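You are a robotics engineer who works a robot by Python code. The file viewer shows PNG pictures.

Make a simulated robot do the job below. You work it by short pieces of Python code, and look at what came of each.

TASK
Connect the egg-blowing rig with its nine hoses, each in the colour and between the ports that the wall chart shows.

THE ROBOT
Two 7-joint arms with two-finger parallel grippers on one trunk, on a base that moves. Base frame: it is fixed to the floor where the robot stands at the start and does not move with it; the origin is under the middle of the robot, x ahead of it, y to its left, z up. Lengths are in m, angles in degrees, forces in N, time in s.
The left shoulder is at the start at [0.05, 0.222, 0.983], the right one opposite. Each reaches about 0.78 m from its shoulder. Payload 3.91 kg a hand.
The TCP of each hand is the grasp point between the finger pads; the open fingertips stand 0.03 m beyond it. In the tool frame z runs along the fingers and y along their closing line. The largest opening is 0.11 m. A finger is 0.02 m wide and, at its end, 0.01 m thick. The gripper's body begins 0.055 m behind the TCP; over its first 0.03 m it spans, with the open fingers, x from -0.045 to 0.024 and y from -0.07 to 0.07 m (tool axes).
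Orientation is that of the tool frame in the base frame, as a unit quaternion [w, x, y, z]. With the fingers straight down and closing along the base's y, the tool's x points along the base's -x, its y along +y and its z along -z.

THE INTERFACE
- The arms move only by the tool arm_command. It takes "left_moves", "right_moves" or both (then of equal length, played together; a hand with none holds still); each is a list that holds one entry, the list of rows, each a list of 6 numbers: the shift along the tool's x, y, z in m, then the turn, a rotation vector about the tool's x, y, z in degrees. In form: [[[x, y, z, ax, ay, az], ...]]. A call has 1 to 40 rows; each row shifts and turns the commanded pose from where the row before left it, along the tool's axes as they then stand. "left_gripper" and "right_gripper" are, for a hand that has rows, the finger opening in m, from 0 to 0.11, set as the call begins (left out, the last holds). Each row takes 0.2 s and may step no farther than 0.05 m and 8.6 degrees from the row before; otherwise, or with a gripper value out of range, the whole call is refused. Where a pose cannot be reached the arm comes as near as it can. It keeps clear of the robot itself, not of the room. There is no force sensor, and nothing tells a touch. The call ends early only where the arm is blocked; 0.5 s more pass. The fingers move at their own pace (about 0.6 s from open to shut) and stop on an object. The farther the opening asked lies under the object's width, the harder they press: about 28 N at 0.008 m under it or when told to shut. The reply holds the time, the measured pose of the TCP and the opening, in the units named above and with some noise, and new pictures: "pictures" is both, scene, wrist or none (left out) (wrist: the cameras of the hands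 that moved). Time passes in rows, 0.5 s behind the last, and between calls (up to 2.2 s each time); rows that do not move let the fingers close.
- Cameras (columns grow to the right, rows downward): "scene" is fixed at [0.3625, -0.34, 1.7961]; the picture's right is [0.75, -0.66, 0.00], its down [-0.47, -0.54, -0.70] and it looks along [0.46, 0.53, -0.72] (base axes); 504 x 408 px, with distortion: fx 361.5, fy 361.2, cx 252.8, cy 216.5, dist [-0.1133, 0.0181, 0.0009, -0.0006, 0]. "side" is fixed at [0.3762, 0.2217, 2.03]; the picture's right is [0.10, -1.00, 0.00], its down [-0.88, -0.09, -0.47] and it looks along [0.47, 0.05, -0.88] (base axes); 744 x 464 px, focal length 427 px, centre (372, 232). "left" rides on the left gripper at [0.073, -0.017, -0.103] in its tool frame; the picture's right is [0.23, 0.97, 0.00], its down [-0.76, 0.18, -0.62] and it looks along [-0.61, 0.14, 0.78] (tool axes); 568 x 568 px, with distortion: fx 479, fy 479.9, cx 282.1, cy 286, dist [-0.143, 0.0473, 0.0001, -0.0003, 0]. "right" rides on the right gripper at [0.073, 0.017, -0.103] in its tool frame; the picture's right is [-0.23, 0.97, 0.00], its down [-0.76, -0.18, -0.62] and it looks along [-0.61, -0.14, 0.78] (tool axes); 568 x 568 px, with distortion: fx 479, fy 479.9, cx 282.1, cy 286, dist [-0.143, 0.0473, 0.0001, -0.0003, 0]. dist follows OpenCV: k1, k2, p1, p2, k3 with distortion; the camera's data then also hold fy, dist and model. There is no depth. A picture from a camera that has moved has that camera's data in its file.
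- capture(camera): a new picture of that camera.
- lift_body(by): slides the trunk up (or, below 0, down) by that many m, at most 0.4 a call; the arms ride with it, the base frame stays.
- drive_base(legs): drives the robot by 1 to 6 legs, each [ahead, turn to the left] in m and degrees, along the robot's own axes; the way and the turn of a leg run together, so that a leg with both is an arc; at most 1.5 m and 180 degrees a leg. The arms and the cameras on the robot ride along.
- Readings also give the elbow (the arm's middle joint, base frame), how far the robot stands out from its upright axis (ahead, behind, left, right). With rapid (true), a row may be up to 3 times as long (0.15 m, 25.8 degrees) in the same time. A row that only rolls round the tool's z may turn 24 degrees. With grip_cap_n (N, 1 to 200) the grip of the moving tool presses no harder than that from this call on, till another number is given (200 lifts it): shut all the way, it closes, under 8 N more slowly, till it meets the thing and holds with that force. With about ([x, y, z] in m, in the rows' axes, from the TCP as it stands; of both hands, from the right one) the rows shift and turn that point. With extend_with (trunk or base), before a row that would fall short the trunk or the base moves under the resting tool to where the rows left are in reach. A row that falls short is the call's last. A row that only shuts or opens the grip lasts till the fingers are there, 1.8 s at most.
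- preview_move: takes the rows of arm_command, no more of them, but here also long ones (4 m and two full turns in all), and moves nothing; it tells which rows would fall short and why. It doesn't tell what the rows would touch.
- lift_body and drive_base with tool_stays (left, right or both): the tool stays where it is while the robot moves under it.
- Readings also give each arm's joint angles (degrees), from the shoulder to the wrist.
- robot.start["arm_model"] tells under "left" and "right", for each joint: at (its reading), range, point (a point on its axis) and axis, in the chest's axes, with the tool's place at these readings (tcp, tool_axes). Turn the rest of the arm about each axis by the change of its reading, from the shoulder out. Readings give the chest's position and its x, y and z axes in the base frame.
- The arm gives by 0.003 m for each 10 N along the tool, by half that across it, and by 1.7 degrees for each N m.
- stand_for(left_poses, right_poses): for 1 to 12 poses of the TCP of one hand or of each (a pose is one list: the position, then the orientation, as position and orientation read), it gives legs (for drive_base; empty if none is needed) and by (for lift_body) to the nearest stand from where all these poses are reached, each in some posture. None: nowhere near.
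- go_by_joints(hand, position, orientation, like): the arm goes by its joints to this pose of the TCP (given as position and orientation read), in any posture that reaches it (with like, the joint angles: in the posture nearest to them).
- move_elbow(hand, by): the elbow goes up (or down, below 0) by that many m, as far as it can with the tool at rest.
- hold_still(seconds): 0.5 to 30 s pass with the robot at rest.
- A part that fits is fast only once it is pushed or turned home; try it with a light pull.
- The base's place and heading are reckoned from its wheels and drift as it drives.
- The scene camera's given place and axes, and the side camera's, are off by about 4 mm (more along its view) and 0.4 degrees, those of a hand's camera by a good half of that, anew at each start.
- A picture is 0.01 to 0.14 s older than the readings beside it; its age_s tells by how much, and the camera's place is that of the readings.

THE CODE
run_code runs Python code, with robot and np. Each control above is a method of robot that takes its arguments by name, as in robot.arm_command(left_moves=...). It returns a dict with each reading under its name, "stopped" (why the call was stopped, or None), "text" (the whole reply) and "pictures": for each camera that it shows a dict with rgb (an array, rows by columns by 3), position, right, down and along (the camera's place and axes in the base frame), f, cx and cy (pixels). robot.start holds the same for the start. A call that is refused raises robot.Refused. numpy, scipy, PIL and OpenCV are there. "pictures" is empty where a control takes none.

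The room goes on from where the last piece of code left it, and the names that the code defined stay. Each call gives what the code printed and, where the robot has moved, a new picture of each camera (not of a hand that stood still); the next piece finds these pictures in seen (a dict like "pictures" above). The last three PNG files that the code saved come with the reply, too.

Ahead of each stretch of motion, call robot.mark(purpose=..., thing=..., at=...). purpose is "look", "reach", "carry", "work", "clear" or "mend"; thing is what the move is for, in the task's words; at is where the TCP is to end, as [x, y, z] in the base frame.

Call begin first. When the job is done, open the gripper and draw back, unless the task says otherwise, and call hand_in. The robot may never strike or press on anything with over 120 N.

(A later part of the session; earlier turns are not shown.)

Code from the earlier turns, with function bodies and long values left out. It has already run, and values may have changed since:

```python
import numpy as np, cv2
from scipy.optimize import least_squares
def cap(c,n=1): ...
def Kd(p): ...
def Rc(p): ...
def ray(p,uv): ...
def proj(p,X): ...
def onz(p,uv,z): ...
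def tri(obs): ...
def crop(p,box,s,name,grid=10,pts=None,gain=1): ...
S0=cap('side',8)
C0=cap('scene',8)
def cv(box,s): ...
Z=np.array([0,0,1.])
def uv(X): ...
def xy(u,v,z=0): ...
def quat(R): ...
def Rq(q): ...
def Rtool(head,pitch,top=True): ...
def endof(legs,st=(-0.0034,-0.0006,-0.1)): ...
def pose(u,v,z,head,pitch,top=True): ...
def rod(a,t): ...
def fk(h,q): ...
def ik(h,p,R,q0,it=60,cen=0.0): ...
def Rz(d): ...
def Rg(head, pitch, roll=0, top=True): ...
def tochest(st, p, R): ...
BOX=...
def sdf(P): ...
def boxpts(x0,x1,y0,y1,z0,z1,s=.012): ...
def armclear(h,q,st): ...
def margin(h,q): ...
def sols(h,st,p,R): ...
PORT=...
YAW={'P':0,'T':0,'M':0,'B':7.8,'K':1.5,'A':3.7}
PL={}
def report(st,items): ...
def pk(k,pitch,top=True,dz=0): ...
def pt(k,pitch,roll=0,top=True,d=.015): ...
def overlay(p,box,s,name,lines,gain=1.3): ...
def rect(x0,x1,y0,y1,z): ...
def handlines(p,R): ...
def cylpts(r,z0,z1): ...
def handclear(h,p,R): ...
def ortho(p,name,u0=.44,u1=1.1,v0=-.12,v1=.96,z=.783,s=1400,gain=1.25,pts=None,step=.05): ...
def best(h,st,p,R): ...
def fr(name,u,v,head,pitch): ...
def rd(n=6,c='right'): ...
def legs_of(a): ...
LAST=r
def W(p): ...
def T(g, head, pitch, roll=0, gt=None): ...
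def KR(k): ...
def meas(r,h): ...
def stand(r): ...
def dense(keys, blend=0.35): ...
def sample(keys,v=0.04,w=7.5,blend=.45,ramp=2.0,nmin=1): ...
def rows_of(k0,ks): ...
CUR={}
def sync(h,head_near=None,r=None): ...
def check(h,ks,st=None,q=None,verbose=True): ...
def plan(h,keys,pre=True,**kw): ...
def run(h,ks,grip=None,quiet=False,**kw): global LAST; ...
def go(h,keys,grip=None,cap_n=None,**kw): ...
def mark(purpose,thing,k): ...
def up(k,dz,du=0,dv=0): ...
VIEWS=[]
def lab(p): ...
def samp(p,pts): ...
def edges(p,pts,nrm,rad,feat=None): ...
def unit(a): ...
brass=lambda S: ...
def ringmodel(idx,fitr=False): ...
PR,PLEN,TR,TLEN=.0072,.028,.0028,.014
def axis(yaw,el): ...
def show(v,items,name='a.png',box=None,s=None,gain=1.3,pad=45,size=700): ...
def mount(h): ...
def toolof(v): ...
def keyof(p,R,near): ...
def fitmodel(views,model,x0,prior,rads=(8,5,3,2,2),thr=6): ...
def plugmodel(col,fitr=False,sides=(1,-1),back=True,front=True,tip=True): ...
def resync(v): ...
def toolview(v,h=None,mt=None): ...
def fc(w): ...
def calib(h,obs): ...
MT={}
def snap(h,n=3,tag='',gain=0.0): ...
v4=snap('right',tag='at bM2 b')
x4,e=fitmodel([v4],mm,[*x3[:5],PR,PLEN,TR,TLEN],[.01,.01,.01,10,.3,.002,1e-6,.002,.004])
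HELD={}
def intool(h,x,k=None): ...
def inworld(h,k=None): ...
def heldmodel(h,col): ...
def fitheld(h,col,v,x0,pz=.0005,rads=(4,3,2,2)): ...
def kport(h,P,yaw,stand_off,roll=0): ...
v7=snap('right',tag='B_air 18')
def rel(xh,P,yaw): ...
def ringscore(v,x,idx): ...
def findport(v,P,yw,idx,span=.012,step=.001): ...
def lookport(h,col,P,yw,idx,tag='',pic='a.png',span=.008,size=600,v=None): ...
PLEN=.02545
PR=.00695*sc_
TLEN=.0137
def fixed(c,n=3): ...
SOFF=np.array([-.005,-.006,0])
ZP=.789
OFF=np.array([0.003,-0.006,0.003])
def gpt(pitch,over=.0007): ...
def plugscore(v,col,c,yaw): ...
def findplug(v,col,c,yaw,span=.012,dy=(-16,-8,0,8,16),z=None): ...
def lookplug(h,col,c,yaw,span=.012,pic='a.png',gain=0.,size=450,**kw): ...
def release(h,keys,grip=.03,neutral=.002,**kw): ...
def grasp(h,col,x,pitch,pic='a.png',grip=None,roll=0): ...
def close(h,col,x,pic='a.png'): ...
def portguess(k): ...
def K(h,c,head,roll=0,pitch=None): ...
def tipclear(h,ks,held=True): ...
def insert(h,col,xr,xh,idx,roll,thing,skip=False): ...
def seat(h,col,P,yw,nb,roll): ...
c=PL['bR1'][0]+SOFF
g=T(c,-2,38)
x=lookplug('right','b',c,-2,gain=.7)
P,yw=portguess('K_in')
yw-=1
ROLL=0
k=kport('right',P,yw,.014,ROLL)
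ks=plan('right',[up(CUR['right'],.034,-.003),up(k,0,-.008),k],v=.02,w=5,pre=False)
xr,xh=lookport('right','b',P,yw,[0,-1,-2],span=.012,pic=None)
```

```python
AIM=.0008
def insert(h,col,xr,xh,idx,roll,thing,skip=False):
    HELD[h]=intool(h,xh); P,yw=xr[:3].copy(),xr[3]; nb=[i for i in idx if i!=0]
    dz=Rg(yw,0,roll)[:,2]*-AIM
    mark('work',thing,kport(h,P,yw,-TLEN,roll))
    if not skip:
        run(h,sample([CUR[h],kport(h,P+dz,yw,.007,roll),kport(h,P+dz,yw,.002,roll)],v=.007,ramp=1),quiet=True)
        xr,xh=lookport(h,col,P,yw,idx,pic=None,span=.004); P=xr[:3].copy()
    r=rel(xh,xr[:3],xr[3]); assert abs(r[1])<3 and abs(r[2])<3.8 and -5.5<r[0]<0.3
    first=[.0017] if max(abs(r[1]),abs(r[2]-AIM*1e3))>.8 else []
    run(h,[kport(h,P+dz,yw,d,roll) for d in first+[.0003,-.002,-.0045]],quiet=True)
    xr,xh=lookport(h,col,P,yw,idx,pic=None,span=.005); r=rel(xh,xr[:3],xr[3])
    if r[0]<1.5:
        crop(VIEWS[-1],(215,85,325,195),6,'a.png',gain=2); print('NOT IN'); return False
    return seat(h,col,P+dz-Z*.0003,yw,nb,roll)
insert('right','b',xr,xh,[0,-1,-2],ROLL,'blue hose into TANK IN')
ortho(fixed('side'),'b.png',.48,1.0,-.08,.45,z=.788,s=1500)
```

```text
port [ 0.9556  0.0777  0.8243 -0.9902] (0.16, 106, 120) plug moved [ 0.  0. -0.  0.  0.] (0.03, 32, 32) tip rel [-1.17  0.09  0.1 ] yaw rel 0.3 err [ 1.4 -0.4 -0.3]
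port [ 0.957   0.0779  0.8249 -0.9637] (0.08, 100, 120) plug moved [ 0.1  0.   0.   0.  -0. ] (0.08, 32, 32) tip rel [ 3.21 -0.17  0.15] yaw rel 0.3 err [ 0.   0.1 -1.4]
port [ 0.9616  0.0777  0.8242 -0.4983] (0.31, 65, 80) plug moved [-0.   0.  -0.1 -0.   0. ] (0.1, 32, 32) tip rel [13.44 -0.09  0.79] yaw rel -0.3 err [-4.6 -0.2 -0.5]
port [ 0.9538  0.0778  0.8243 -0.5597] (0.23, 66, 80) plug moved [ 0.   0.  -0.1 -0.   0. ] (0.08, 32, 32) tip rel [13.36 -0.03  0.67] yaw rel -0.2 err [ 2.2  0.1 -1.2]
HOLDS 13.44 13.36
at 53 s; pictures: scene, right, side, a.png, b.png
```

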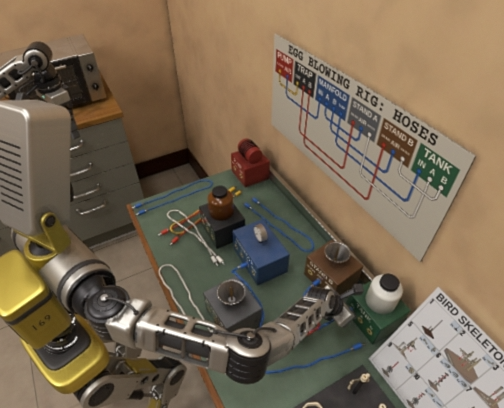

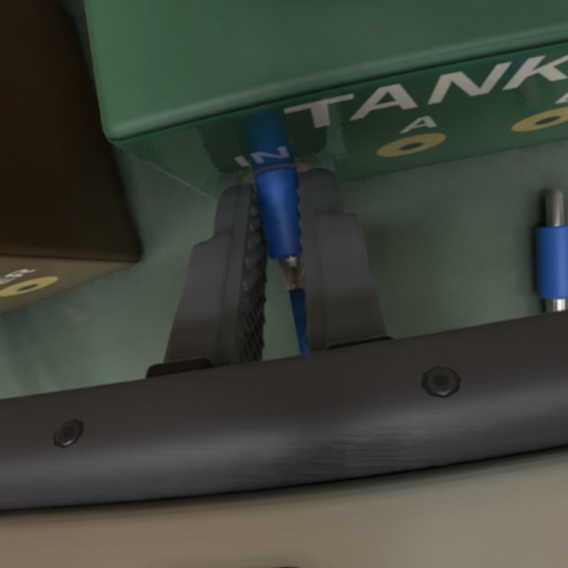

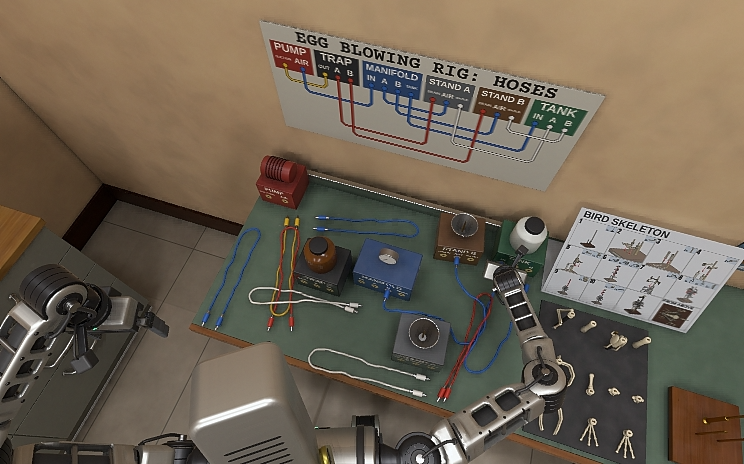

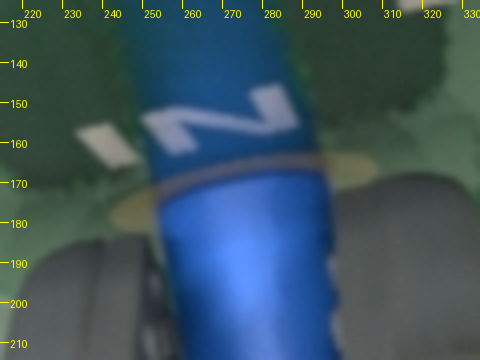

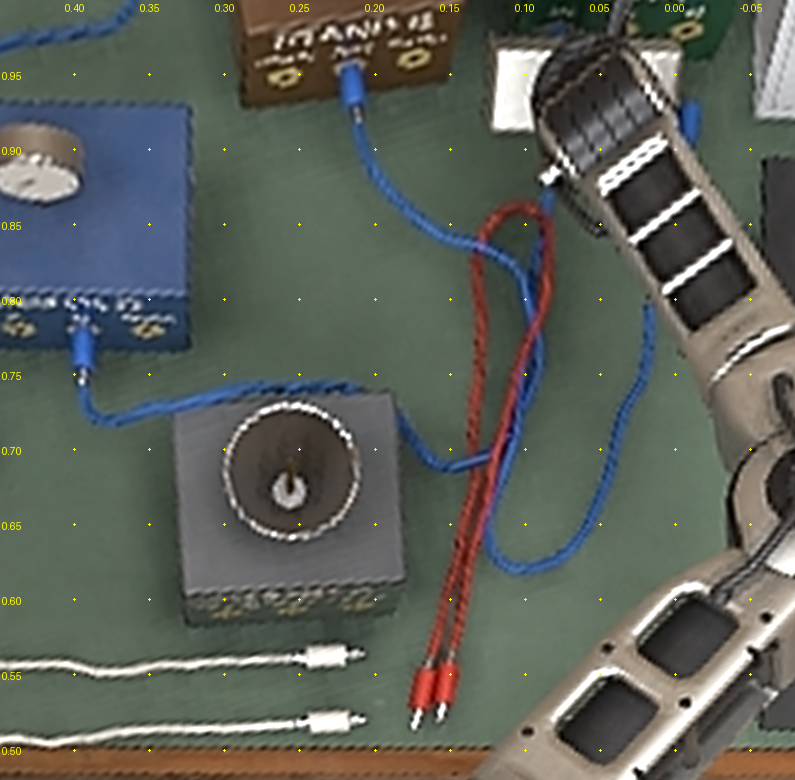

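```python
v=VIEWS[-1]; c=onz(v,(553,262),ZP+.004); c[2]=ZP; t_=onz(v,(555,192),ZP); hd=np.degrees(np.arctan2(*(t_-c)[1::-1])); print(c,hd)
for px in [(562,318),(558,326),(570,314)]: print(uv(onz(S0,px,.83)))
X,e=tri([(S0,(571,314.5)),(C0,(364.5,377))]); print('bone post top',uv(X),e)
PORT['M_tank'][:2]=np.array([.7662,.3847])-.042*axis(88.3,0)[:2]-OFF[:2]; YAW['M']=-1.7
for kk,i in (('M_B',0),('M_A',1),('M_in',2)): PORT[kk][:2]=np.array([.7662,.3847])+i*.042*axis(88.3,0)[:2]-OFF[:2]
P,yw=portguess('M_tank'); keep=HELD['right']
for pitch in (22,26,30,34):
    HELD['right']=(gpt(pitch,0),np.array([np.cos(np.radians(pitch)),0,np.sin(np.radians(pitch))])); s=str(pitch)
    for roll in (-25,-35,-45):
        cc=min(handclear('right',kport('right',P,yw,d,roll)[:3]-OFF,KR(kport('right',P,yw,d,roll))) for d in(.014,-TLEN)); kk=kport('right',P,yw,0,roll); b=best('right',stand(LAST),kk[:3],KR(kk)); s+=f' | {cc[0]:.3f} {cc[1]} m{b[0]:.0f}'
    g=T(c,hd,pitch); print(s,'pick',handclear('right',g[:3]-OFF,KR(g)))
HELD['right']=keep
```

```text
[ 0.9088 -0.012   0.789 ] -16.7123625071295
[ 0.8366 -0.1115  0.83  ]
[ 0.8093 -0.1031  0.83  ]
[ 0.8557 -0.1323  0.83  ]
bone post top [ 0.8217 -0.1088  0.9028] [0.0008, 0.0008]
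22 | 0.014 A:body m23 | 0.017 M:body m19 | 0.014 Gcyl:cam m14 pick (np.float64(0.026393517276463177), 'sheet:cam')
26 | 0.013 A:body m22 | 0.023 A:body m18 | 0.023 M:body m14 pick (np.float64(0.030227326731843578), 'sheet:cam')
30 | 0.013 A:body m22 | 0.022 A:body m18 | 0.028 M:body m14 pick (np.float64(0.03530516422286378), 'sheet:cam')
34 | 0.011 A:body m21 | 0.020 A:body m17 | 0.028 A:body m14 pick (np.float64(0.04128068457586415), 'sheet:cam')
at 53 s; pictures: none, as the robot has not moved
```

```python
BOX['bones']=(.82,-.25,.055,.165,0,.92)
g=T(c,hd,33)
ks=release('right',[up(g,.05,-.005,.01),up(g,.035)],v=.025,w=6); assert tipclear('right',ks[3:],False)>.004
mark('reach','blue hose plug for MANIFOLD TANK',g)
run('right',ks,grip=.03)
x=lookplug('right','b',c,hd,gain=.7,pic=None)
assert np.linalg.norm(x[:3]-c)<.01
grasp('right','b',x,33,pic=None)
ROLL=-33; k=kport('right',P,yw,.014,ROLL)
ks=plan('right',[K('right',[.86,.02,.90],0),K('right',[.80,.20,.935],55,0),K('right',[.745,.33,.945],45,-15),up(k,.075,0,.02),k],v=.028,w=6)
tipclear('right',ks)
```

```text
rows 10 hand (np.float64(0.03), 'Kcyl:cam', 0) arm 0.087 margin 39 bad [] q [  75.   76.  -94.   71. -110.   44.   43.]
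fingers/plug (0.014, 'K', 0)
t=55.2 err mm [2.9 1.1 2.1] deg [ 0.06 -0.6   0.17] w=0.0295 q=[86.7, 75.0, -109.8, 69.7, -106.7, 40.9, 44.0] zc=1.1231 stop=None
plug [ 0.9098 -0.016   0.7905 -9.1792] r 6.74 (0.03, 52, 52) above corner -27.2 err [3.3 0.5 2.4 0.1 0.5 0.2]
rows 2 hand (np.float64(0.024), 'bones:body', 0) arm 0.052 margin 40 bad [] q [  77.   74. -105.   65.  -99.   34.   29.]
t=56.7 err mm [-1.6  0.5 -2.5] deg [-0.12  0.36 -0.07] w=0.0295 q=[80.7, 73.8, -110.1, 65.2, -97.9, 32.7, 30.8] zc=1.1231 stop=None
plug [ 0.9125 -0.0152  0.792  -8.931 ] r 6.73 (0.02, 52, 52) above corner 9.5 err [-1.3  0.9 -2.  -0.2 -0.3 -0.1]
t=57.2 err mm [-1.6  0.5 -2.6] deg [-0.12  0.36 -0.07] w=0.0125 q=[80.7, 73.8, -110.1, 65.2, -97.9, 32.6, 30.8] zc=1.123 stop=None
held (array([0.003 , 0.0005, 0.027 ]), array([ 0.8384, -0.0051,  0.5451])) (0.05, 32, 32) [-0.1 -0.5  0.1  0.3 -0. ]
rows 30 hand (np.float64(0.018), 'A:body', 29) arm 0.057 margin 11 bad [] q [  94.   24. -125.  108. -121.   97.  102.]
preview: every row is in reach
fingers/plug (0.009, 'A', 29)
at 57 s; pictures: scene, right, side
```

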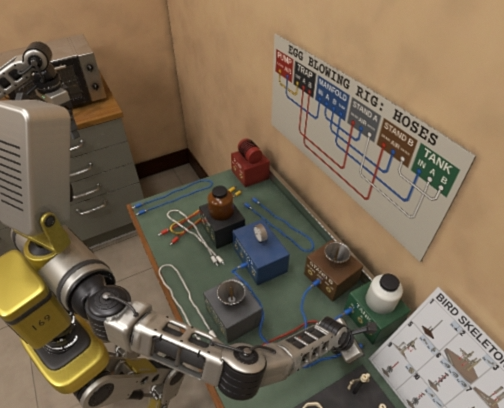

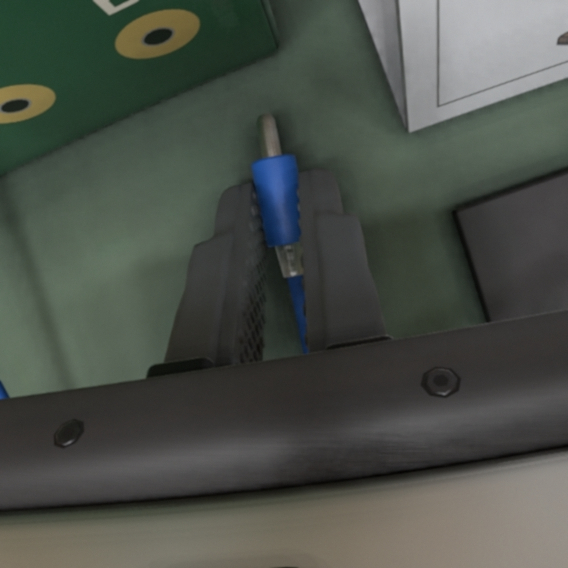

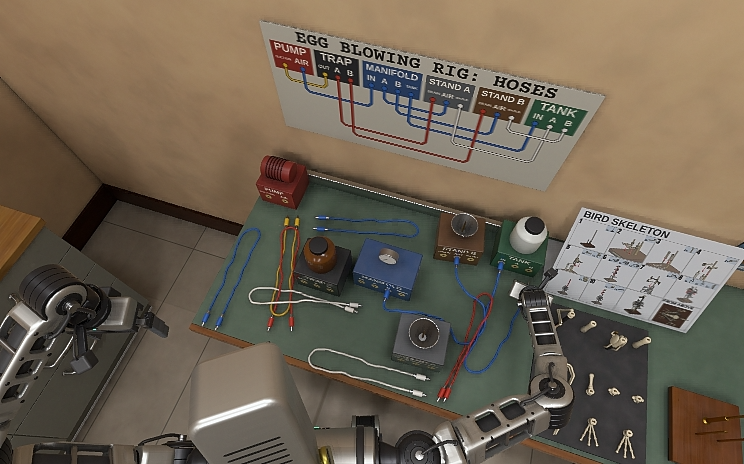

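```python
def refit(v,col,x0):
    m=plugmodel(col,True,tip=False); m2=lambda x,v:m(np.r_[x[:6],PLEN,TR,TLEN],v)[:-1]
    return fitmodel([v],m2,np.r_[x0[:5],PR],[.005,.005,.004,10,10,.0003],rads=(4,3,2,2))
print(refit(VIEWS[-2],'b',np.array([.9125,-.0152,.792,-9,0])),refit(VIEWS[-3],'b',np.array([.9098,-.016,.7905,-9,0])),refit(v4,'b',np.r_[x4[:2],x4[2]+.003,x4[3:5]]))
x0=inworld('right'); print(x0,fitmodel([VIEWS[-1]],heldmodel('right','b'),x0,[.003,.003,.004,4,10],rads=(3,2,2)))
print(fitmodel([v7],heldmodel('right','b'),[0.8902,0.2078,0.8255,6.85,0],[.003,.003,.004,4,10],rads=(3,2,2)))
```

```text
(array([ 0.9125, -0.0152,  0.792 , -8.9336, -0.0083,  0.0067]), (0.02, 52, 52)) (array([ 0.9099, -0.016 ,  0.79  , -9.1405, -0.7884,  0.0068]), (0.02, 52, 52)) (array([ 0.8468,  0.1927,  0.7867, 32.5891,  1.36  ,  0.0068]), (0.03, 52, 52))
[ 0.9121 -0.0169  0.7921 -8.8844 -0.0322] (array([ 0.9121, -0.0169,  0.7924, -8.9468, -0.1036]), (0.03, 32, 32))
(array([ 0.8898,  0.2074,  0.8254,  6.9774, -0.2655]), (0.03, 32, 32))
at 57 s; pictures: none, as the robot has not moved
```

```python
k=kport('right',P,yw,.011,ROLL)
ks=plan('right',[K('right',[.87,.025,.90],5),K('right',[.81,.20,.935],55,0),K('right',[.75,.33,.945],45,-15),up(k,.075,-.002,.025),k],v=.028,w=6,pre=False)
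assert tipclear('right',ks)>.007
mark('carry','blue hose to MANIFOLD TANK',kport('right',P,yw,-TLEN,ROLL))
run('right',ks)
snap('right',gain=.7)
xr,xh=lookport('right','b',P,yw,[0,2,3],span=.012,size=500)
```

```text
rows 29 hand (np.float64(0.018), 'A:body', 28) arm 0.057 margin 12 bad [] q [  94.   24. -125.  108. -121.   97.  101.]
fingers/plug (0.01, 'M', 28)
t=63.4 err mm [ 0.2  4.5 -0.4] deg [-0.02  0.15  0.1 ] w=0.0124 q=[90.8, 25.6, -120.3, 107.0, -123.5, 99.9, 99.0] zc=1.1217 stop=None
port [ 0.7654  0.3421  0.8228 -2.6659] (0.31, 43, 120) plug moved [ 0.1 -0.2  0.  -4.2 -0. ] (0.25, 30, 32) tip rel [-11.23   1.71   0.53] yaw rel -3.2 err [ 0.2  1.5 -0.1]
at 63 s; pictures: scene, right, side, a.png
```

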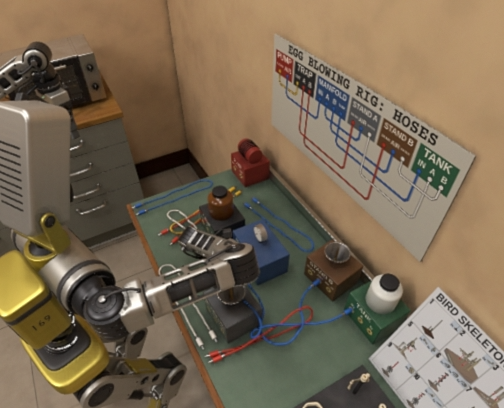

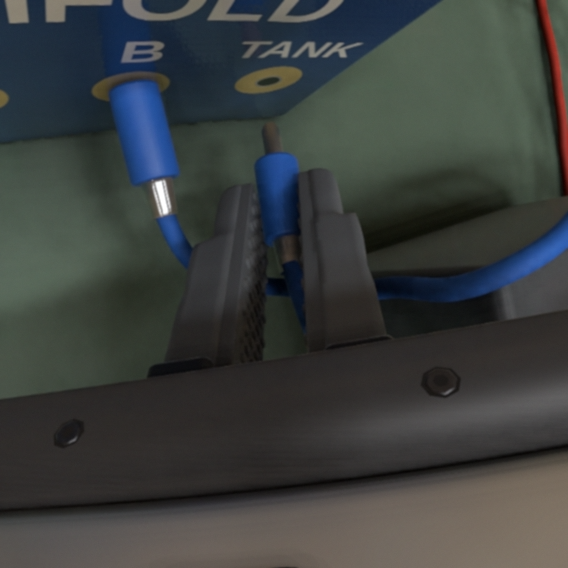

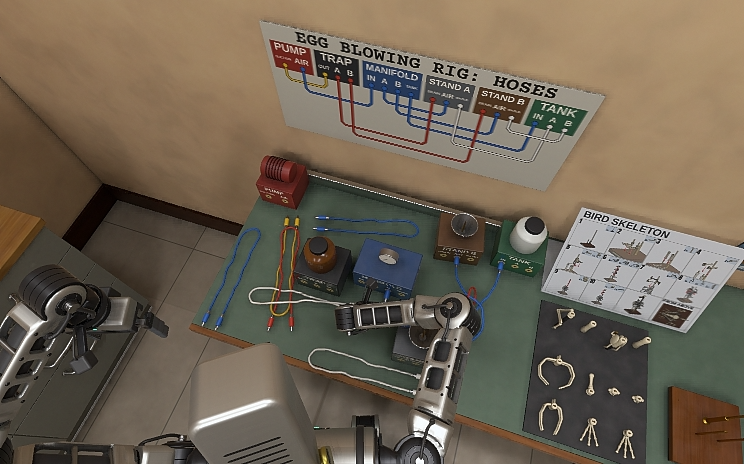

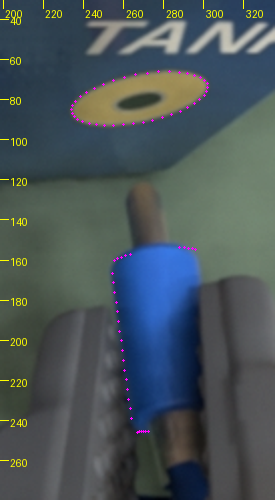

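```python
TR=.0027
def heldmodel2(h,col,tip=True):
    m0=heldmodel(h,col)
    def m(x,v):
        out=m0(x,v)
        if tip:
            a=axis(x[3],x[4]); C=x[:3]+a*(PLEN/2+TLEN-TR); e=unit(v['position']-C); s=unit(np.cross(e,a)); f=np.cross(s,e)
            t=np.linspace(-1.4,1.4,9); d=np.outer(np.cos(t),f)+np.outer(np.sin(t),s); out.append((C+d*TR,C+d*(TR+.0005),lambda S:2*(S[...,0]-S[...,1])))
        return out
    return m
def canon(h,v,pitch):
    k=np.r_[0,0,0,0,pitch,0.]; t,Rm=MT[h]; R=KR(k); q=dict(v); lab(v); q['f3']=v['f3']; q['position']=R@t; q['right'],q['down'],q['along']=(R@Rm).T; return q,k
def fitfree(h,col,v,tip=True,pz=.002,pel=10,starts=(0,)):
    c,a=HELD[h]; q,k=canon(h,v,np.degrees(np.arctan2(a[2],a[0]))); x0=inworld(h,k); m=heldmodel2(h,col,tip); res=[]
    for el in starts:
        x,e=fitmodel([q],m,x0+[0,0,0,0,el],[.003,.003,pz,4,pel],rads=(7,5,3,2,2)); res.append((-e[1],e[0],x,e))
    x,e=min(res,key=lambda r:r[:2])[2:]
    return intool(h,x,k),np.round((x-x0)*[1e3,1e3,1e3,1,1],1),e,(q,[a[0] for a in m(x,q)])
vv=VIEWS[-1]
for vw in (VIEWS[-3],vv):
  for tip in (False,True):
    hn,d,e,sh=fitfree('right','b',vw,tip,starts=(0,-15,-25)); print(tip,d,e)
show(*sh,'a.png',size=800,gain=2,pad=25)
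```

```text
False [-0.  -0.   0.2 -0.  -0.3] (0.03, 32, 32)
True [ 0.1 -0.1  0.3 -0.5  2.1] (0.04, 37, 41)
False [  0.5  -0.1  -0.8  -0.8 -20.8] (0.16, 32, 32)
True [  0.5   0.1  -1.8  -1.2 -14.6] (0.06, 41, 41)
at 63 s; pictures: a.png
```

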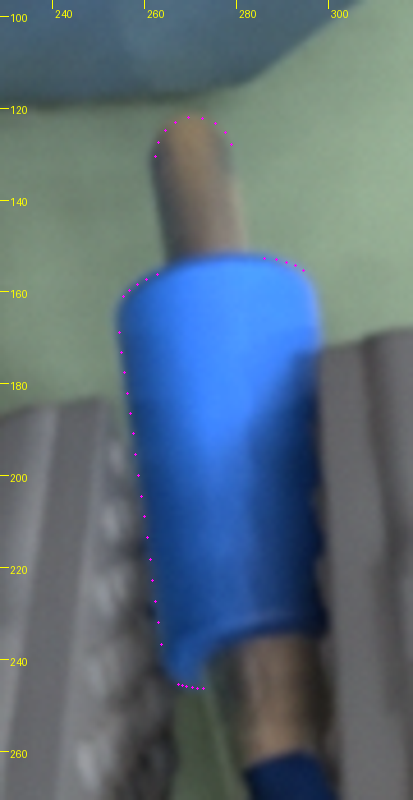

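```python
Cn=fixed('scene'); crop(Cn,(190,235,370,375),6,'a.png',gain=1.3)
crop(vv,(150,130,568,380),2.5,'b.png',gain=2.2,grid=20)
hn,d,e,sh=fitfree('right','b',vv,True,starts=(-15,)); print(d,e); HELD['right']=hn; print(hn,inworld('right'))
xr2,e=findport(vv,xr[:3],-1.7,[0,1,2],.002,.001); print(xr2,e)
for roll in (-33,-40,-47):
    print(roll,[(round(handclear('right',kk[:3]-OFF,KR(kk))[0],3),np.round(kk[3:5]),int(best('right',stand(LAST),kk[:3],KR(kk))[0])) for kk in [kport('right',xr2[:3],-1.7,d,roll) for d in(.005,-TLEN)]])
```

```text
[  0.5   0.1  -1.8  -1.2 -14.6] (0.06, 41, 41)
(array([0.0024, 0.0004, 0.0287]), array([0.6735, 0.0151, 0.739 ])) [  0.7284   0.3463   0.8217 -10.7129 -11.6259]
[ 0.7655  0.3421  0.8227 -1.5571] (0.05, 75, 120)
-33 [(np.float64(0.002), array([-1., 47.]), 15), (np.float64(0.002), array([-1., 47.]), 16)]
-40 [(np.float64(0.006), array([-1., 47.]), 13), (np.float64(0.005), array([-1., 47.]), 14)]
-47 [(np.float64(0.013), array([-0., 47.]), 11), (np.float64(0.012), array([-0., 47.]), 12)]
at 63 s; pictures: a.png, b.png
```

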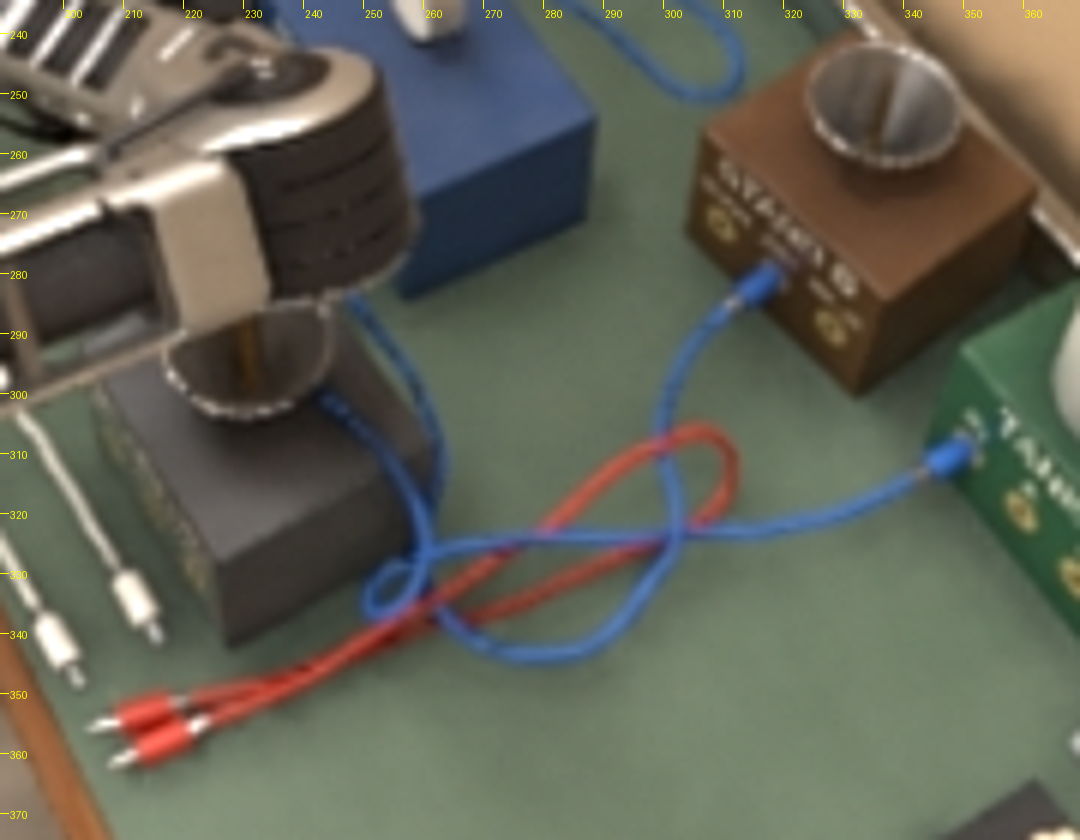

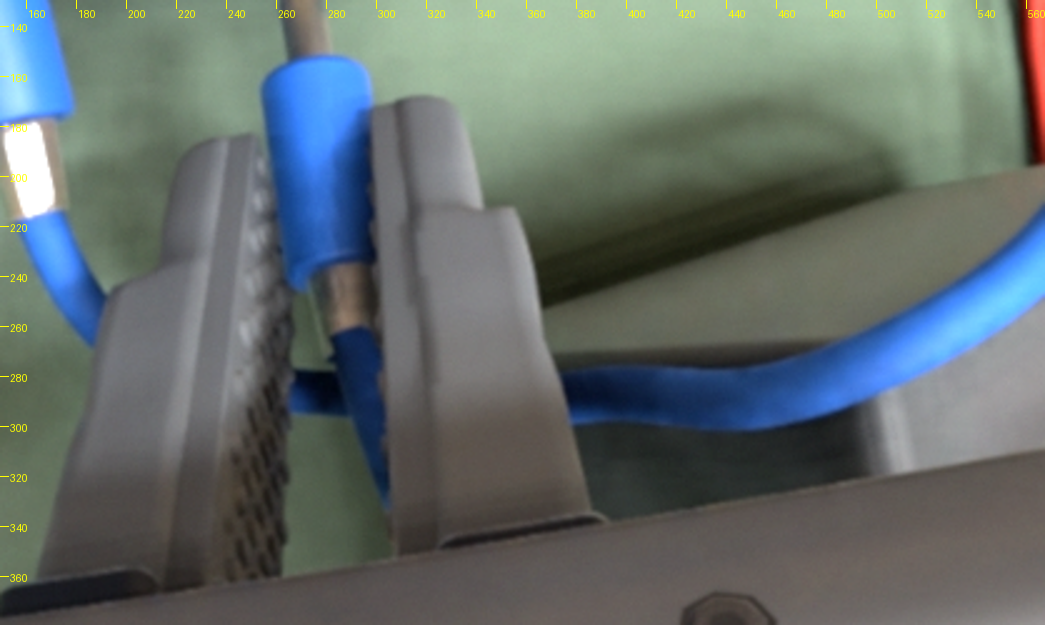

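```python
def fingerpts(w): 
    A=np.r_[boxpts(-.011,.011,w/2,w/2+.011,.012,.031,.003),boxpts(-.011,.011,w/2,w/2+.017,-.05,.012,.003)]; return np.r_[A,A*[1,-1,1]]
def nbclear(k,Pn,yaw,w=.0125):
    Q=fingerpts(w)@KR(k).T+k[:3]-Pn; n=axis(yaw,0); a=-(Q@n); rr=np.linalg.norm(Q+np.outer(a,n),axis=1)
    d1=np.hypot(np.maximum(a-.0255,0),np.maximum(rr-.007,0)); d2=np.hypot(np.maximum(a-.036,0),np.maximum(rr-.0045,0)); return min(d1.min(),d2.min())
P=xr2[:3].copy(); yw=-1.6; Pn=P+.042*axis(yw+90,0)
def kport(h,P,yaw,stand_off,roll=0):
    c,a=HELD[h]; n=axis(yaw,0)
    s=least_squares(lambda q:Rg(q[0],q[1],roll)@a-n,[yaw,35.]); R=Rg(*s.x,roll); dp=DP.get(h,0)
    R=Rg(s.x[0],s.x[1]-dp,roll)
    return np.r_[np.array(P)-n*stand_off-R@(c+a*(TLEN+PLEN/2)),s.x[0],s.x[1]-dp,roll]
DP={}
for dp in (0,4):
  DP['right']=dp
  for roll in (-33,-40,-47):
    kk=kport('right',P,yw,-TLEN,roll); k2=kport('right',P,yw,.003,roll); print(dp,roll,handclear('right',kk[:3]-OFF,KR(kk)),round(handclear('right',k2[:3]-OFF,KR(k2))[0],3),'nb %.4f %.4f'%(nbclear(kk,Pn,yw),nbclear(kk,Pn,yw,.021)))
DP={}
# stand A's back-left top corner as the hand camera sees it
for z in (.875,.883): print(onz(vv,(502,276),z))
print(BOX['A'],OFF, np.array([.641,.26,0])+Rz(3.7)@[.058,.067,0]+OFF)
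```

```text
0 -33 (np.float64(0.0023403611518864054), 'A:body') 0.002 nb 0.0048 0.0006
0 -40 (np.float64(0.005425890779046676), 'A:body') 0.006 nb 0.0025 0.0000
0 -47 (np.float64(0.01155908702169703), 'A:body') 0.013 nb 0.0008 0.0000
4 -33 (np.float64(0.007919193050377622), 'A:body') 0.008 nb 0.0047 0.0005
4 -40 (np.float64(0.012206769628342105), 'A:body') 0.013 nb 0.0017 0.0000
4 -47 (np.float64(0.018604880659533543), 'A:body') 0.02 nb 0.0000 0.0000
[0.6967 0.3191 0.875 ]
[0.6987 0.3287 0.883 ]
(0.641, 0.26, 0.058, 0.067, 3.7, 0.877) [ 0.003 -0.006  0.003] [0.6976 0.3246 0.003 ]
at 63 s; pictures: none, as the robot has not moved
```

```python
def lookport(h,col,P,yw,idx,tag='',pic='a.png',span=.008,size=500,v=None,tip=False):
    v=v or snap(h,tag=tag); xr,e=findport(v,np.array(P),yw,idx,span)
    hn,d,e2,sh=fitfree(h,col,v,False,pz=.0003,pel=.3)
    if e2[0]>.11 or abs(d[3])>1.5 or tip:
        hn2,d2,e3,sh2=fitfree(h,col,v,tip,pz=.001,pel=5,starts=(0,-6,6))
        if abs(d2[4])>2.5 and e3[0]<.7*e2[0] and e3[1]>=e2[1]-1: hn,d,e2,sh=hn2,d2,e3,sh2; print('  (plug tilt refit)')
    keep=HELD[h]; HELD[h]=hn; xh=inworld(h); HELD[h]=keep
    print('port',xr,e,'plug moved',d,e2,'tip rel',rel(xh,xr[:3],xr[3]),'yaw/el rel %.1f %.1f'%(xh[3]-xr[3],xh[4]),'err',np.round(v['err'][:3]*1000,1))
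    if pic: m=heldmodel(h,col); show(v,[a[0] for a in ringmodel(idx)(xr,v)[:1]+m(xh,v)],pic,size=size,gain=1.6,pad=35)
    return xr,xh
DP['right']=4; ROLL=-37
go('right',[kport('right',P,yw,.005,ROLL)],v=.006,w=3)
xr,xh=lookport('right','b',P,yw,[0,2],span=.006,size=600)
print(fitfree('right','b',VIEWS[-1],False,starts=(0,-5,5))[1:3],fitfree('right','b',VIEWS[-1],True,starts=(0,-5,5))[1:3])
```

```text
t=64.8 err mm [-1.8  0.8 -1.3] deg [ 0.36  0.3  -0.34] w=0.0124 q=[90.9, 23.8, -125.9, 110.5, -132.7, 102.4, 101.6] zc=1.1216 stop=None
  (plug tilt refit)
port [ 0.7664  0.3431  0.8234 -1.3043] (0.2, 48, 80) plug moved [ 0.2  0.  -0.   0.4 -5.2] (0.07, 31, 32) tip rel [-5.94 -2.28 -2.74] yaw/el rel -5.5 -7.6 err [-1.3  0.3  0. ]
(array([ 0.3,  0.1, -0.2,  0.2, -3.9]), (0.19, 31, 32)) (array([ 0.4,  0.1, -0.6,  0.3,  0.6]), (0.1, 40, 41))
at 65 s; pictures: scene, right, side, a.png
```

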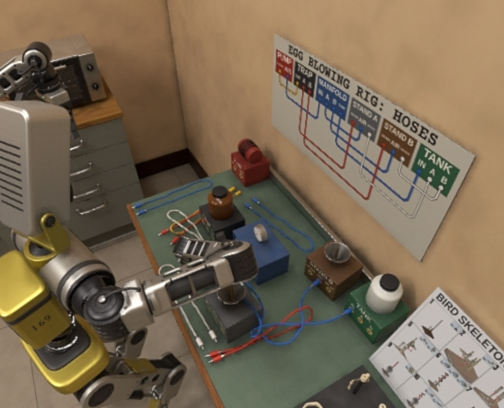

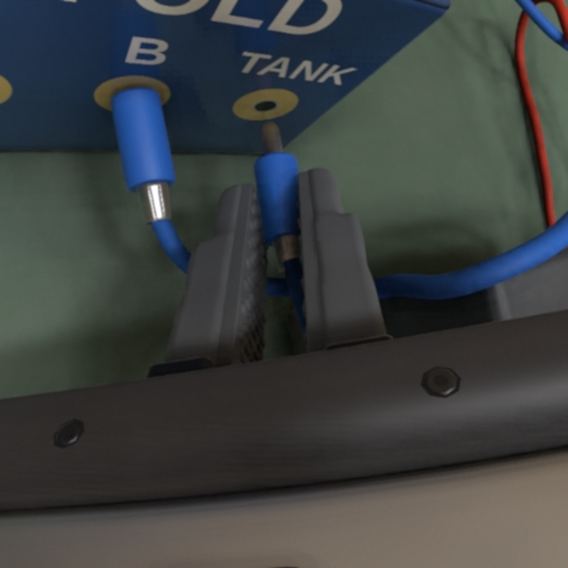

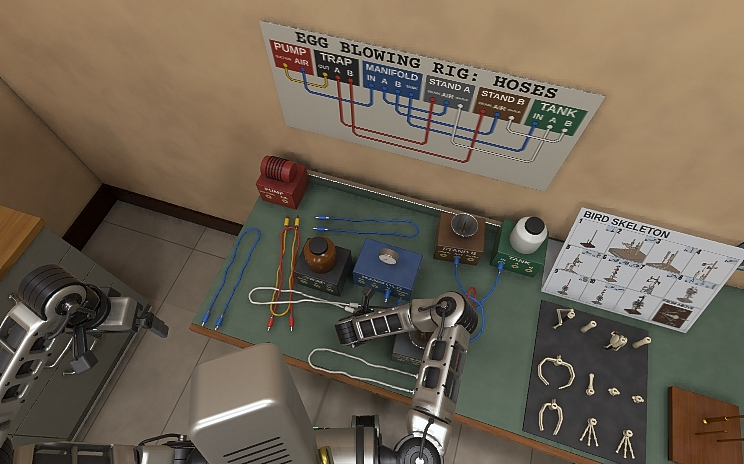

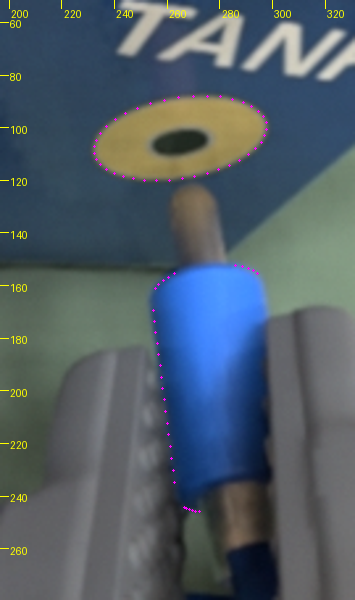

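```python
FIX={}
_look=lookport
def lookport(h,col,P,yw,idx,tag='',pic='a.png',span=.008,size=500,v=None,tip=False):
    v=v or snap(h,tag=tag); xr,e=findport(v,np.array(P),yw,idx,span)
    hn,d,e2,sh=fitfree(h,col,v,tip,pz=.0003,pel=.3)
    if e2[0]>.15 or abs(d[3])>1.5 or tip:
        hn2,d2,e3,sh2=fitfree(h,col,v,tip,pz=.001,pel=5,starts=(0,-6,6)); print('  free fit',d2,e3)
        if tip and abs(d2[4])>3.5 and e3[0]<e2[0] and e3[1]>=e2[1]: hn,d,e2,sh=hn2,d2,e3,sh2; print('  (plug tilt taken)')
    keep=HELD[h]; HELD[h]=hn; xh=inworld(h); HELD[h]=keep
    print('port',xr,e,'plug moved',d,e2,'tip rel',rel(xh,xr[:3],xr[3]),'yaw/el rel %.1f %.1f'%(xh[3]-xr[3],xh[4]),'err',np.round(v['err'][:3]*1000,1))
    if pic: m=heldmodel(h,col); show(v,[a[0] for a in ringmodel(idx)(xr,v)[:1]+m(xh,v)],pic,size=size,gain=1.6,pad=35)
    return xr,xh
xr,e=findport(VIEWS[-1],xr[:3],-1.6,[0,1],.002); print(xr,e,rel(inworld('right'),xr[:3],xr[3]))
P=xr[:3].copy(); dz=Rg(yw,0,ROLL)[:,2]*-.0005
mark('work','blue hose into MANIFOLD TANK',kport('right',P,yw,-TLEN,ROLL))
run('right',[kport('right',P+dz,yw,d,ROLL) for d in (.004,.002,.0003,-.002,-.004)])
xr,xh=lookport('right','b',P,yw,[0,1],span=.005,pic=None)
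crop(VIEWS[-1],(215,85,325,195),6,'a.png',gain=2)
```

```text
[ 0.7662  0.3434  0.8237 -0.591 ] (0.24, 69, 80) [-5.74 -1.16 -0.95]
t=66.0 err mm [-5.5 -1.  -0.5] deg [-0.    0.93 -0.16] w=0.0122 q=[91.1, 23.9, -125.9, 109.3, -132.3, 101.6, 100.0] zc=1.1207 stop=None
  free fit [ 0.3  0.  -0.5 -0.5 -1.1] (0.25, 32, 32)
port [ 0.7705  0.3453  0.8249 -1.2368] (0.15, 66, 80) plug moved [ 0.1 -0.1 -0.1 -0.8 -0. ] (0.29, 32, 32) tip rel [-0.19 -2.2  -0.57] yaw/el rel -3.4 -2.7 err [-5.3 -1.1 -0.3]
at 67 s; pictures: scene, right, side, a.png
```

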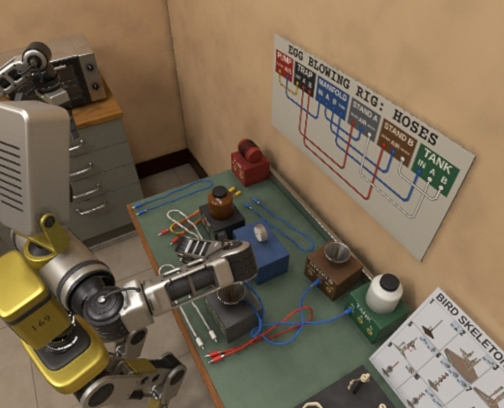

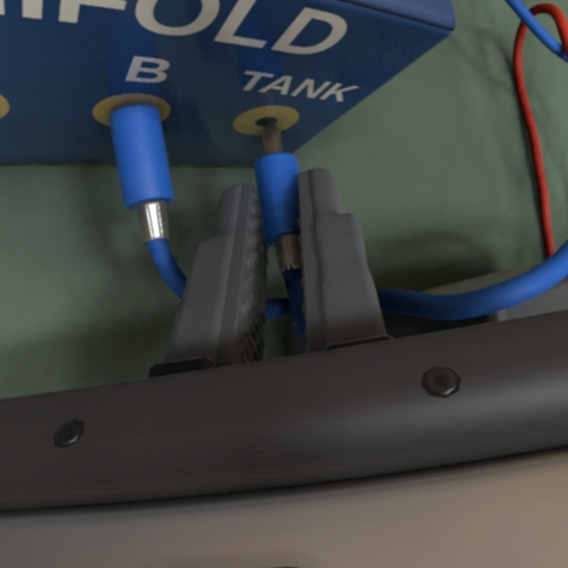

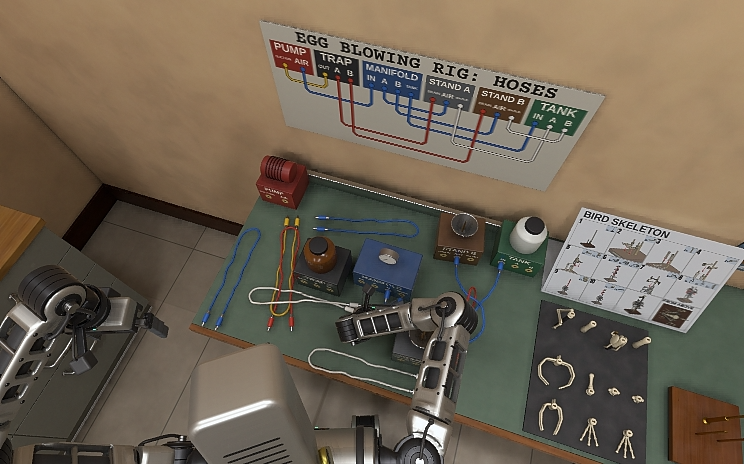

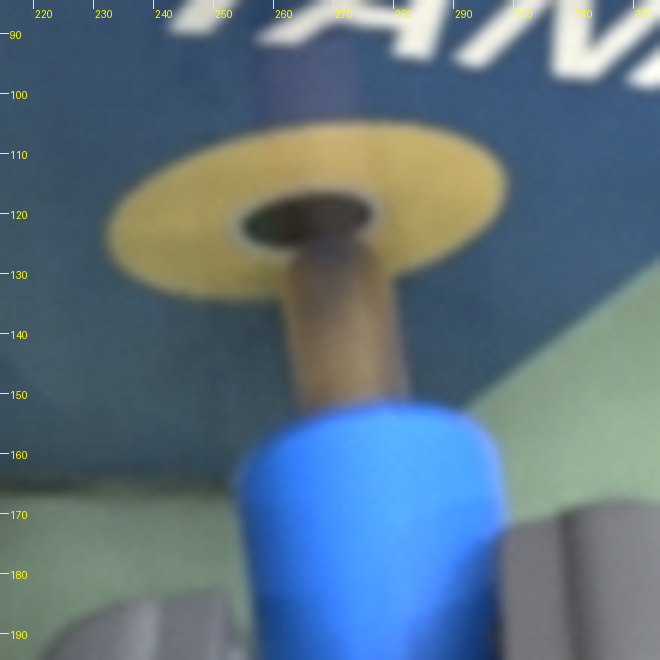

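```python
P2=P+np.cross(Z,axis(yw,0))*.0015+Z*.0006
run('right',[kport('right',P+dz,yw,.0015,ROLL),kport('right',P2+dz,yw,.001,ROLL)])
xr,xh=lookport('right','b',P,yw,[0,1],span=.004,pic=None)
print(rel(inworld('right'),xr[:3],xr[3]))
```

```text
t=70.7 err mm [-1.5 -1.8 -1.5] deg [-0.06  0.41 -0.42] w=0.0122 q=[90.9, 23.7, -125.8, 109.6, -132.6, 102.1, 100.6] zc=1.1216 stop=None
  free fit [ 0.2 -0.1 -0.1  0.6 -5.3] (0.07, 31, 32)
port [ 0.7662  0.3465  0.8252 -1.1684] (0.04, 65, 80) plug moved [-0.  -0.1 -0.  -0.7 -0. ] (0.27, 31, 32) tip rel [-0.92 -1.62 -0.36] yaw/el rel -3.4 -2.8 err [-0.9 -1.6 -1.2]
[-0.91 -1.29 -0.55]
at 72 s; pictures: scene, side
```

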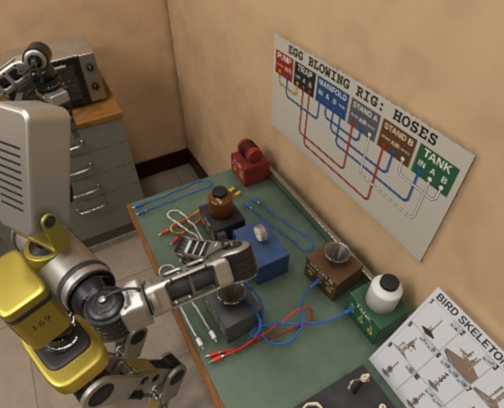

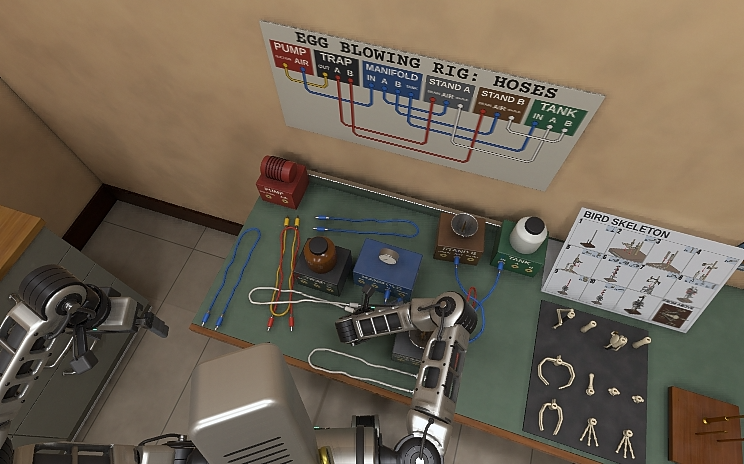

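```python
P=xr[:3].copy()
run('right',[kport('right',P+dz+np.cross(Z,axis(yw,0))*.0003,yw,.001,ROLL)])
xr,xh=lookport('right','b',P,yw,[0,1],span=.004,pic=None)
r=rel(xh,xr[:3],xr[3])
if abs(r[1])<.8 and abs(r[2]-.4)<1:
    k=CUR['right'].copy(); n=axis(yw,0)
    run('right',[np.r_[k[:3]+n*d,k[3:]] for d in (.0015,.0035,.0055)])
    xr,xh=lookport('right','b',P,yw,[0,1],span=.005,pic=None)
crop(VIEWS[-1],(215,85,325,195),5,'a.png',gain=2)
```

```text
t=72.7 err mm [-0.4 -3.9 -2.3] deg [-0.1   0.44 -0.32] w=0.0122 q=[91.0, 23.6, -125.7, 109.4, -132.5, 102.2, 100.3] zc=1.1216 stop=None
  free fit [ 0.2 -0.1 -0.1  0.4 -5.4] (0.21, 31, 32)
port [ 0.7655  0.3471  0.825  -1.1958] (0.03, 65, 80) plug moved [ 0.  -0.1 -0.  -0.7  0. ] (0.24, 30, 32) tip rel [-0.32 -0.4   0.82] yaw/el rel -3.3 -2.8 err [-0.6 -3.7 -1.6]
t=75.3 err mm [-1.9 -1.3  0.1] deg [-0.13  0.06  0.04] w=0.0122 q=[91.6, 23.0, -126.7, 108.7, -132.4, 101.1, 100.5] zc=1.1232 stop=None
  free fit [ 0.2 -0.1 -0.   0.3 -5.6] (0.23, 30, 32)
port [ 0.7672  0.3458  0.8235 -1.5372] (0.04, 66, 80) plug moved [ 0.1 -0.1 -0.  -0.6 -0. ] (0.26, 30, 32) tip rel [3.57 0.96 2.33] yaw/el rel -2.9 -2.9 err [-1.8 -0.9  0.5]
at 75 s; pictures: scene, right, side, a.png
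```

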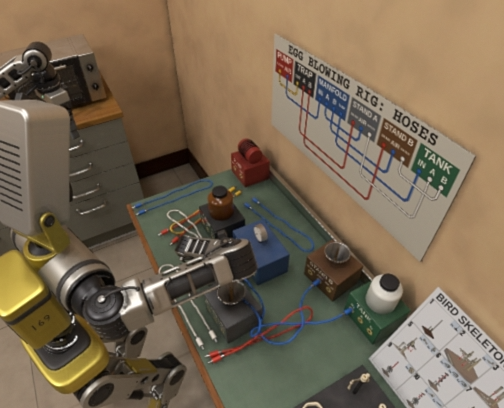

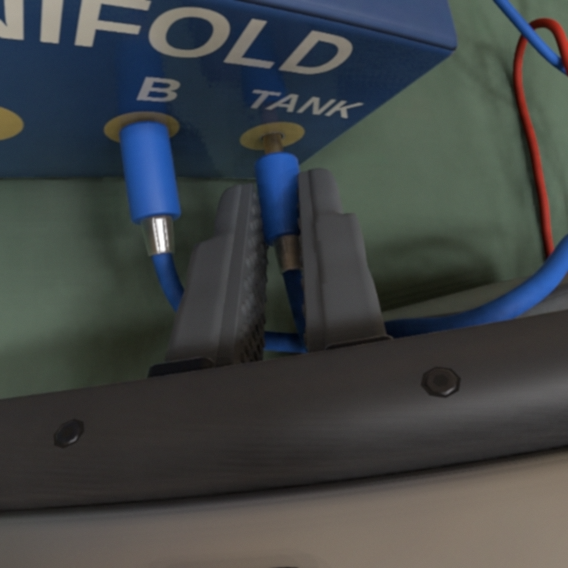

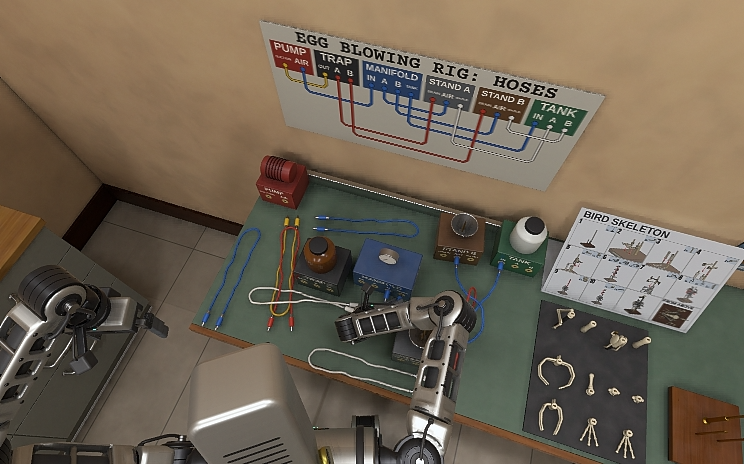

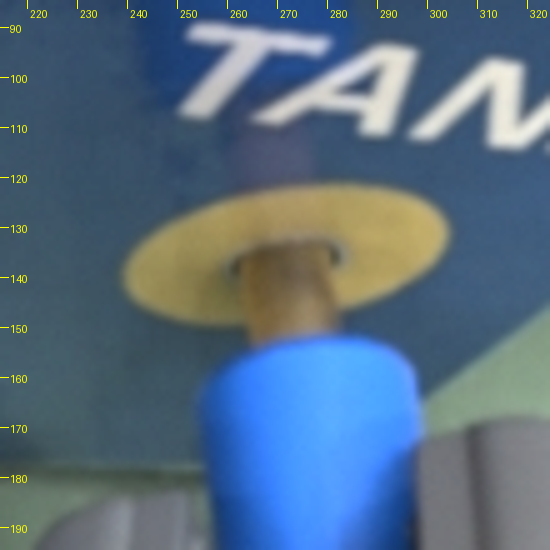

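```python
n=axis(yw,0); P=xr[:3]-n*.0015; c,a=HELD['right']; kc=CUR['right'].copy()
HELD['right']=(c,KR(kc).T@n); DP={}
k1=kport('right',P+dz,yw,-.005,ROLL); off=kc[:3]-k1[:3]; off-=n*(off@n); print(off,k1-kc)
ks=[kport('right',P+dz+off*f,yw,d,ROLL) for f,d in ((.65,-.0065),(.3,-.0085),(.1,-.011),(0,-.014),(0,-.017),(0,-.0195))]
run('right',ks)
v=snap('right'); xr,e=findport(v,P+n*.005,yw,[1,2],.005); print(xr,e)
hn,d,e2,sh=fitfree('right','b',v,False,starts=(0,-4,4)); HELD['right']=hn; print(d,e2,rel(inworld('right'),xr[:3],xr[3]),inworld('right'))
crop(v,(100,90,330,260),4,'a.png',gain=2,grid=20)
```

```text
[0.0001 0.0021 0.0032] [-0.0001 -0.0021 -0.0032 -0.      0.      0.    ]
t=77.0 err mm [-12.3   0.4   1.8] deg [-0.17  0.26 -0.03] w=0.0122 q=[91.6, 23.4, -126.8, 107.5, -132.7, 99.9, 99.3] zc=1.1224 stop=None
[ 0.7752  0.3444  0.8219 -2.8087] (0.24, 41, 80)
[-0.  -0.1  0.3 -0.4 -1.4] (0.04, 31, 32) [9.82 1.18 1.88] [ 0.7587  0.3464  0.8242 -2.8163 -0.8856]
at 77 s; pictures: scene, right, side, a.png
```

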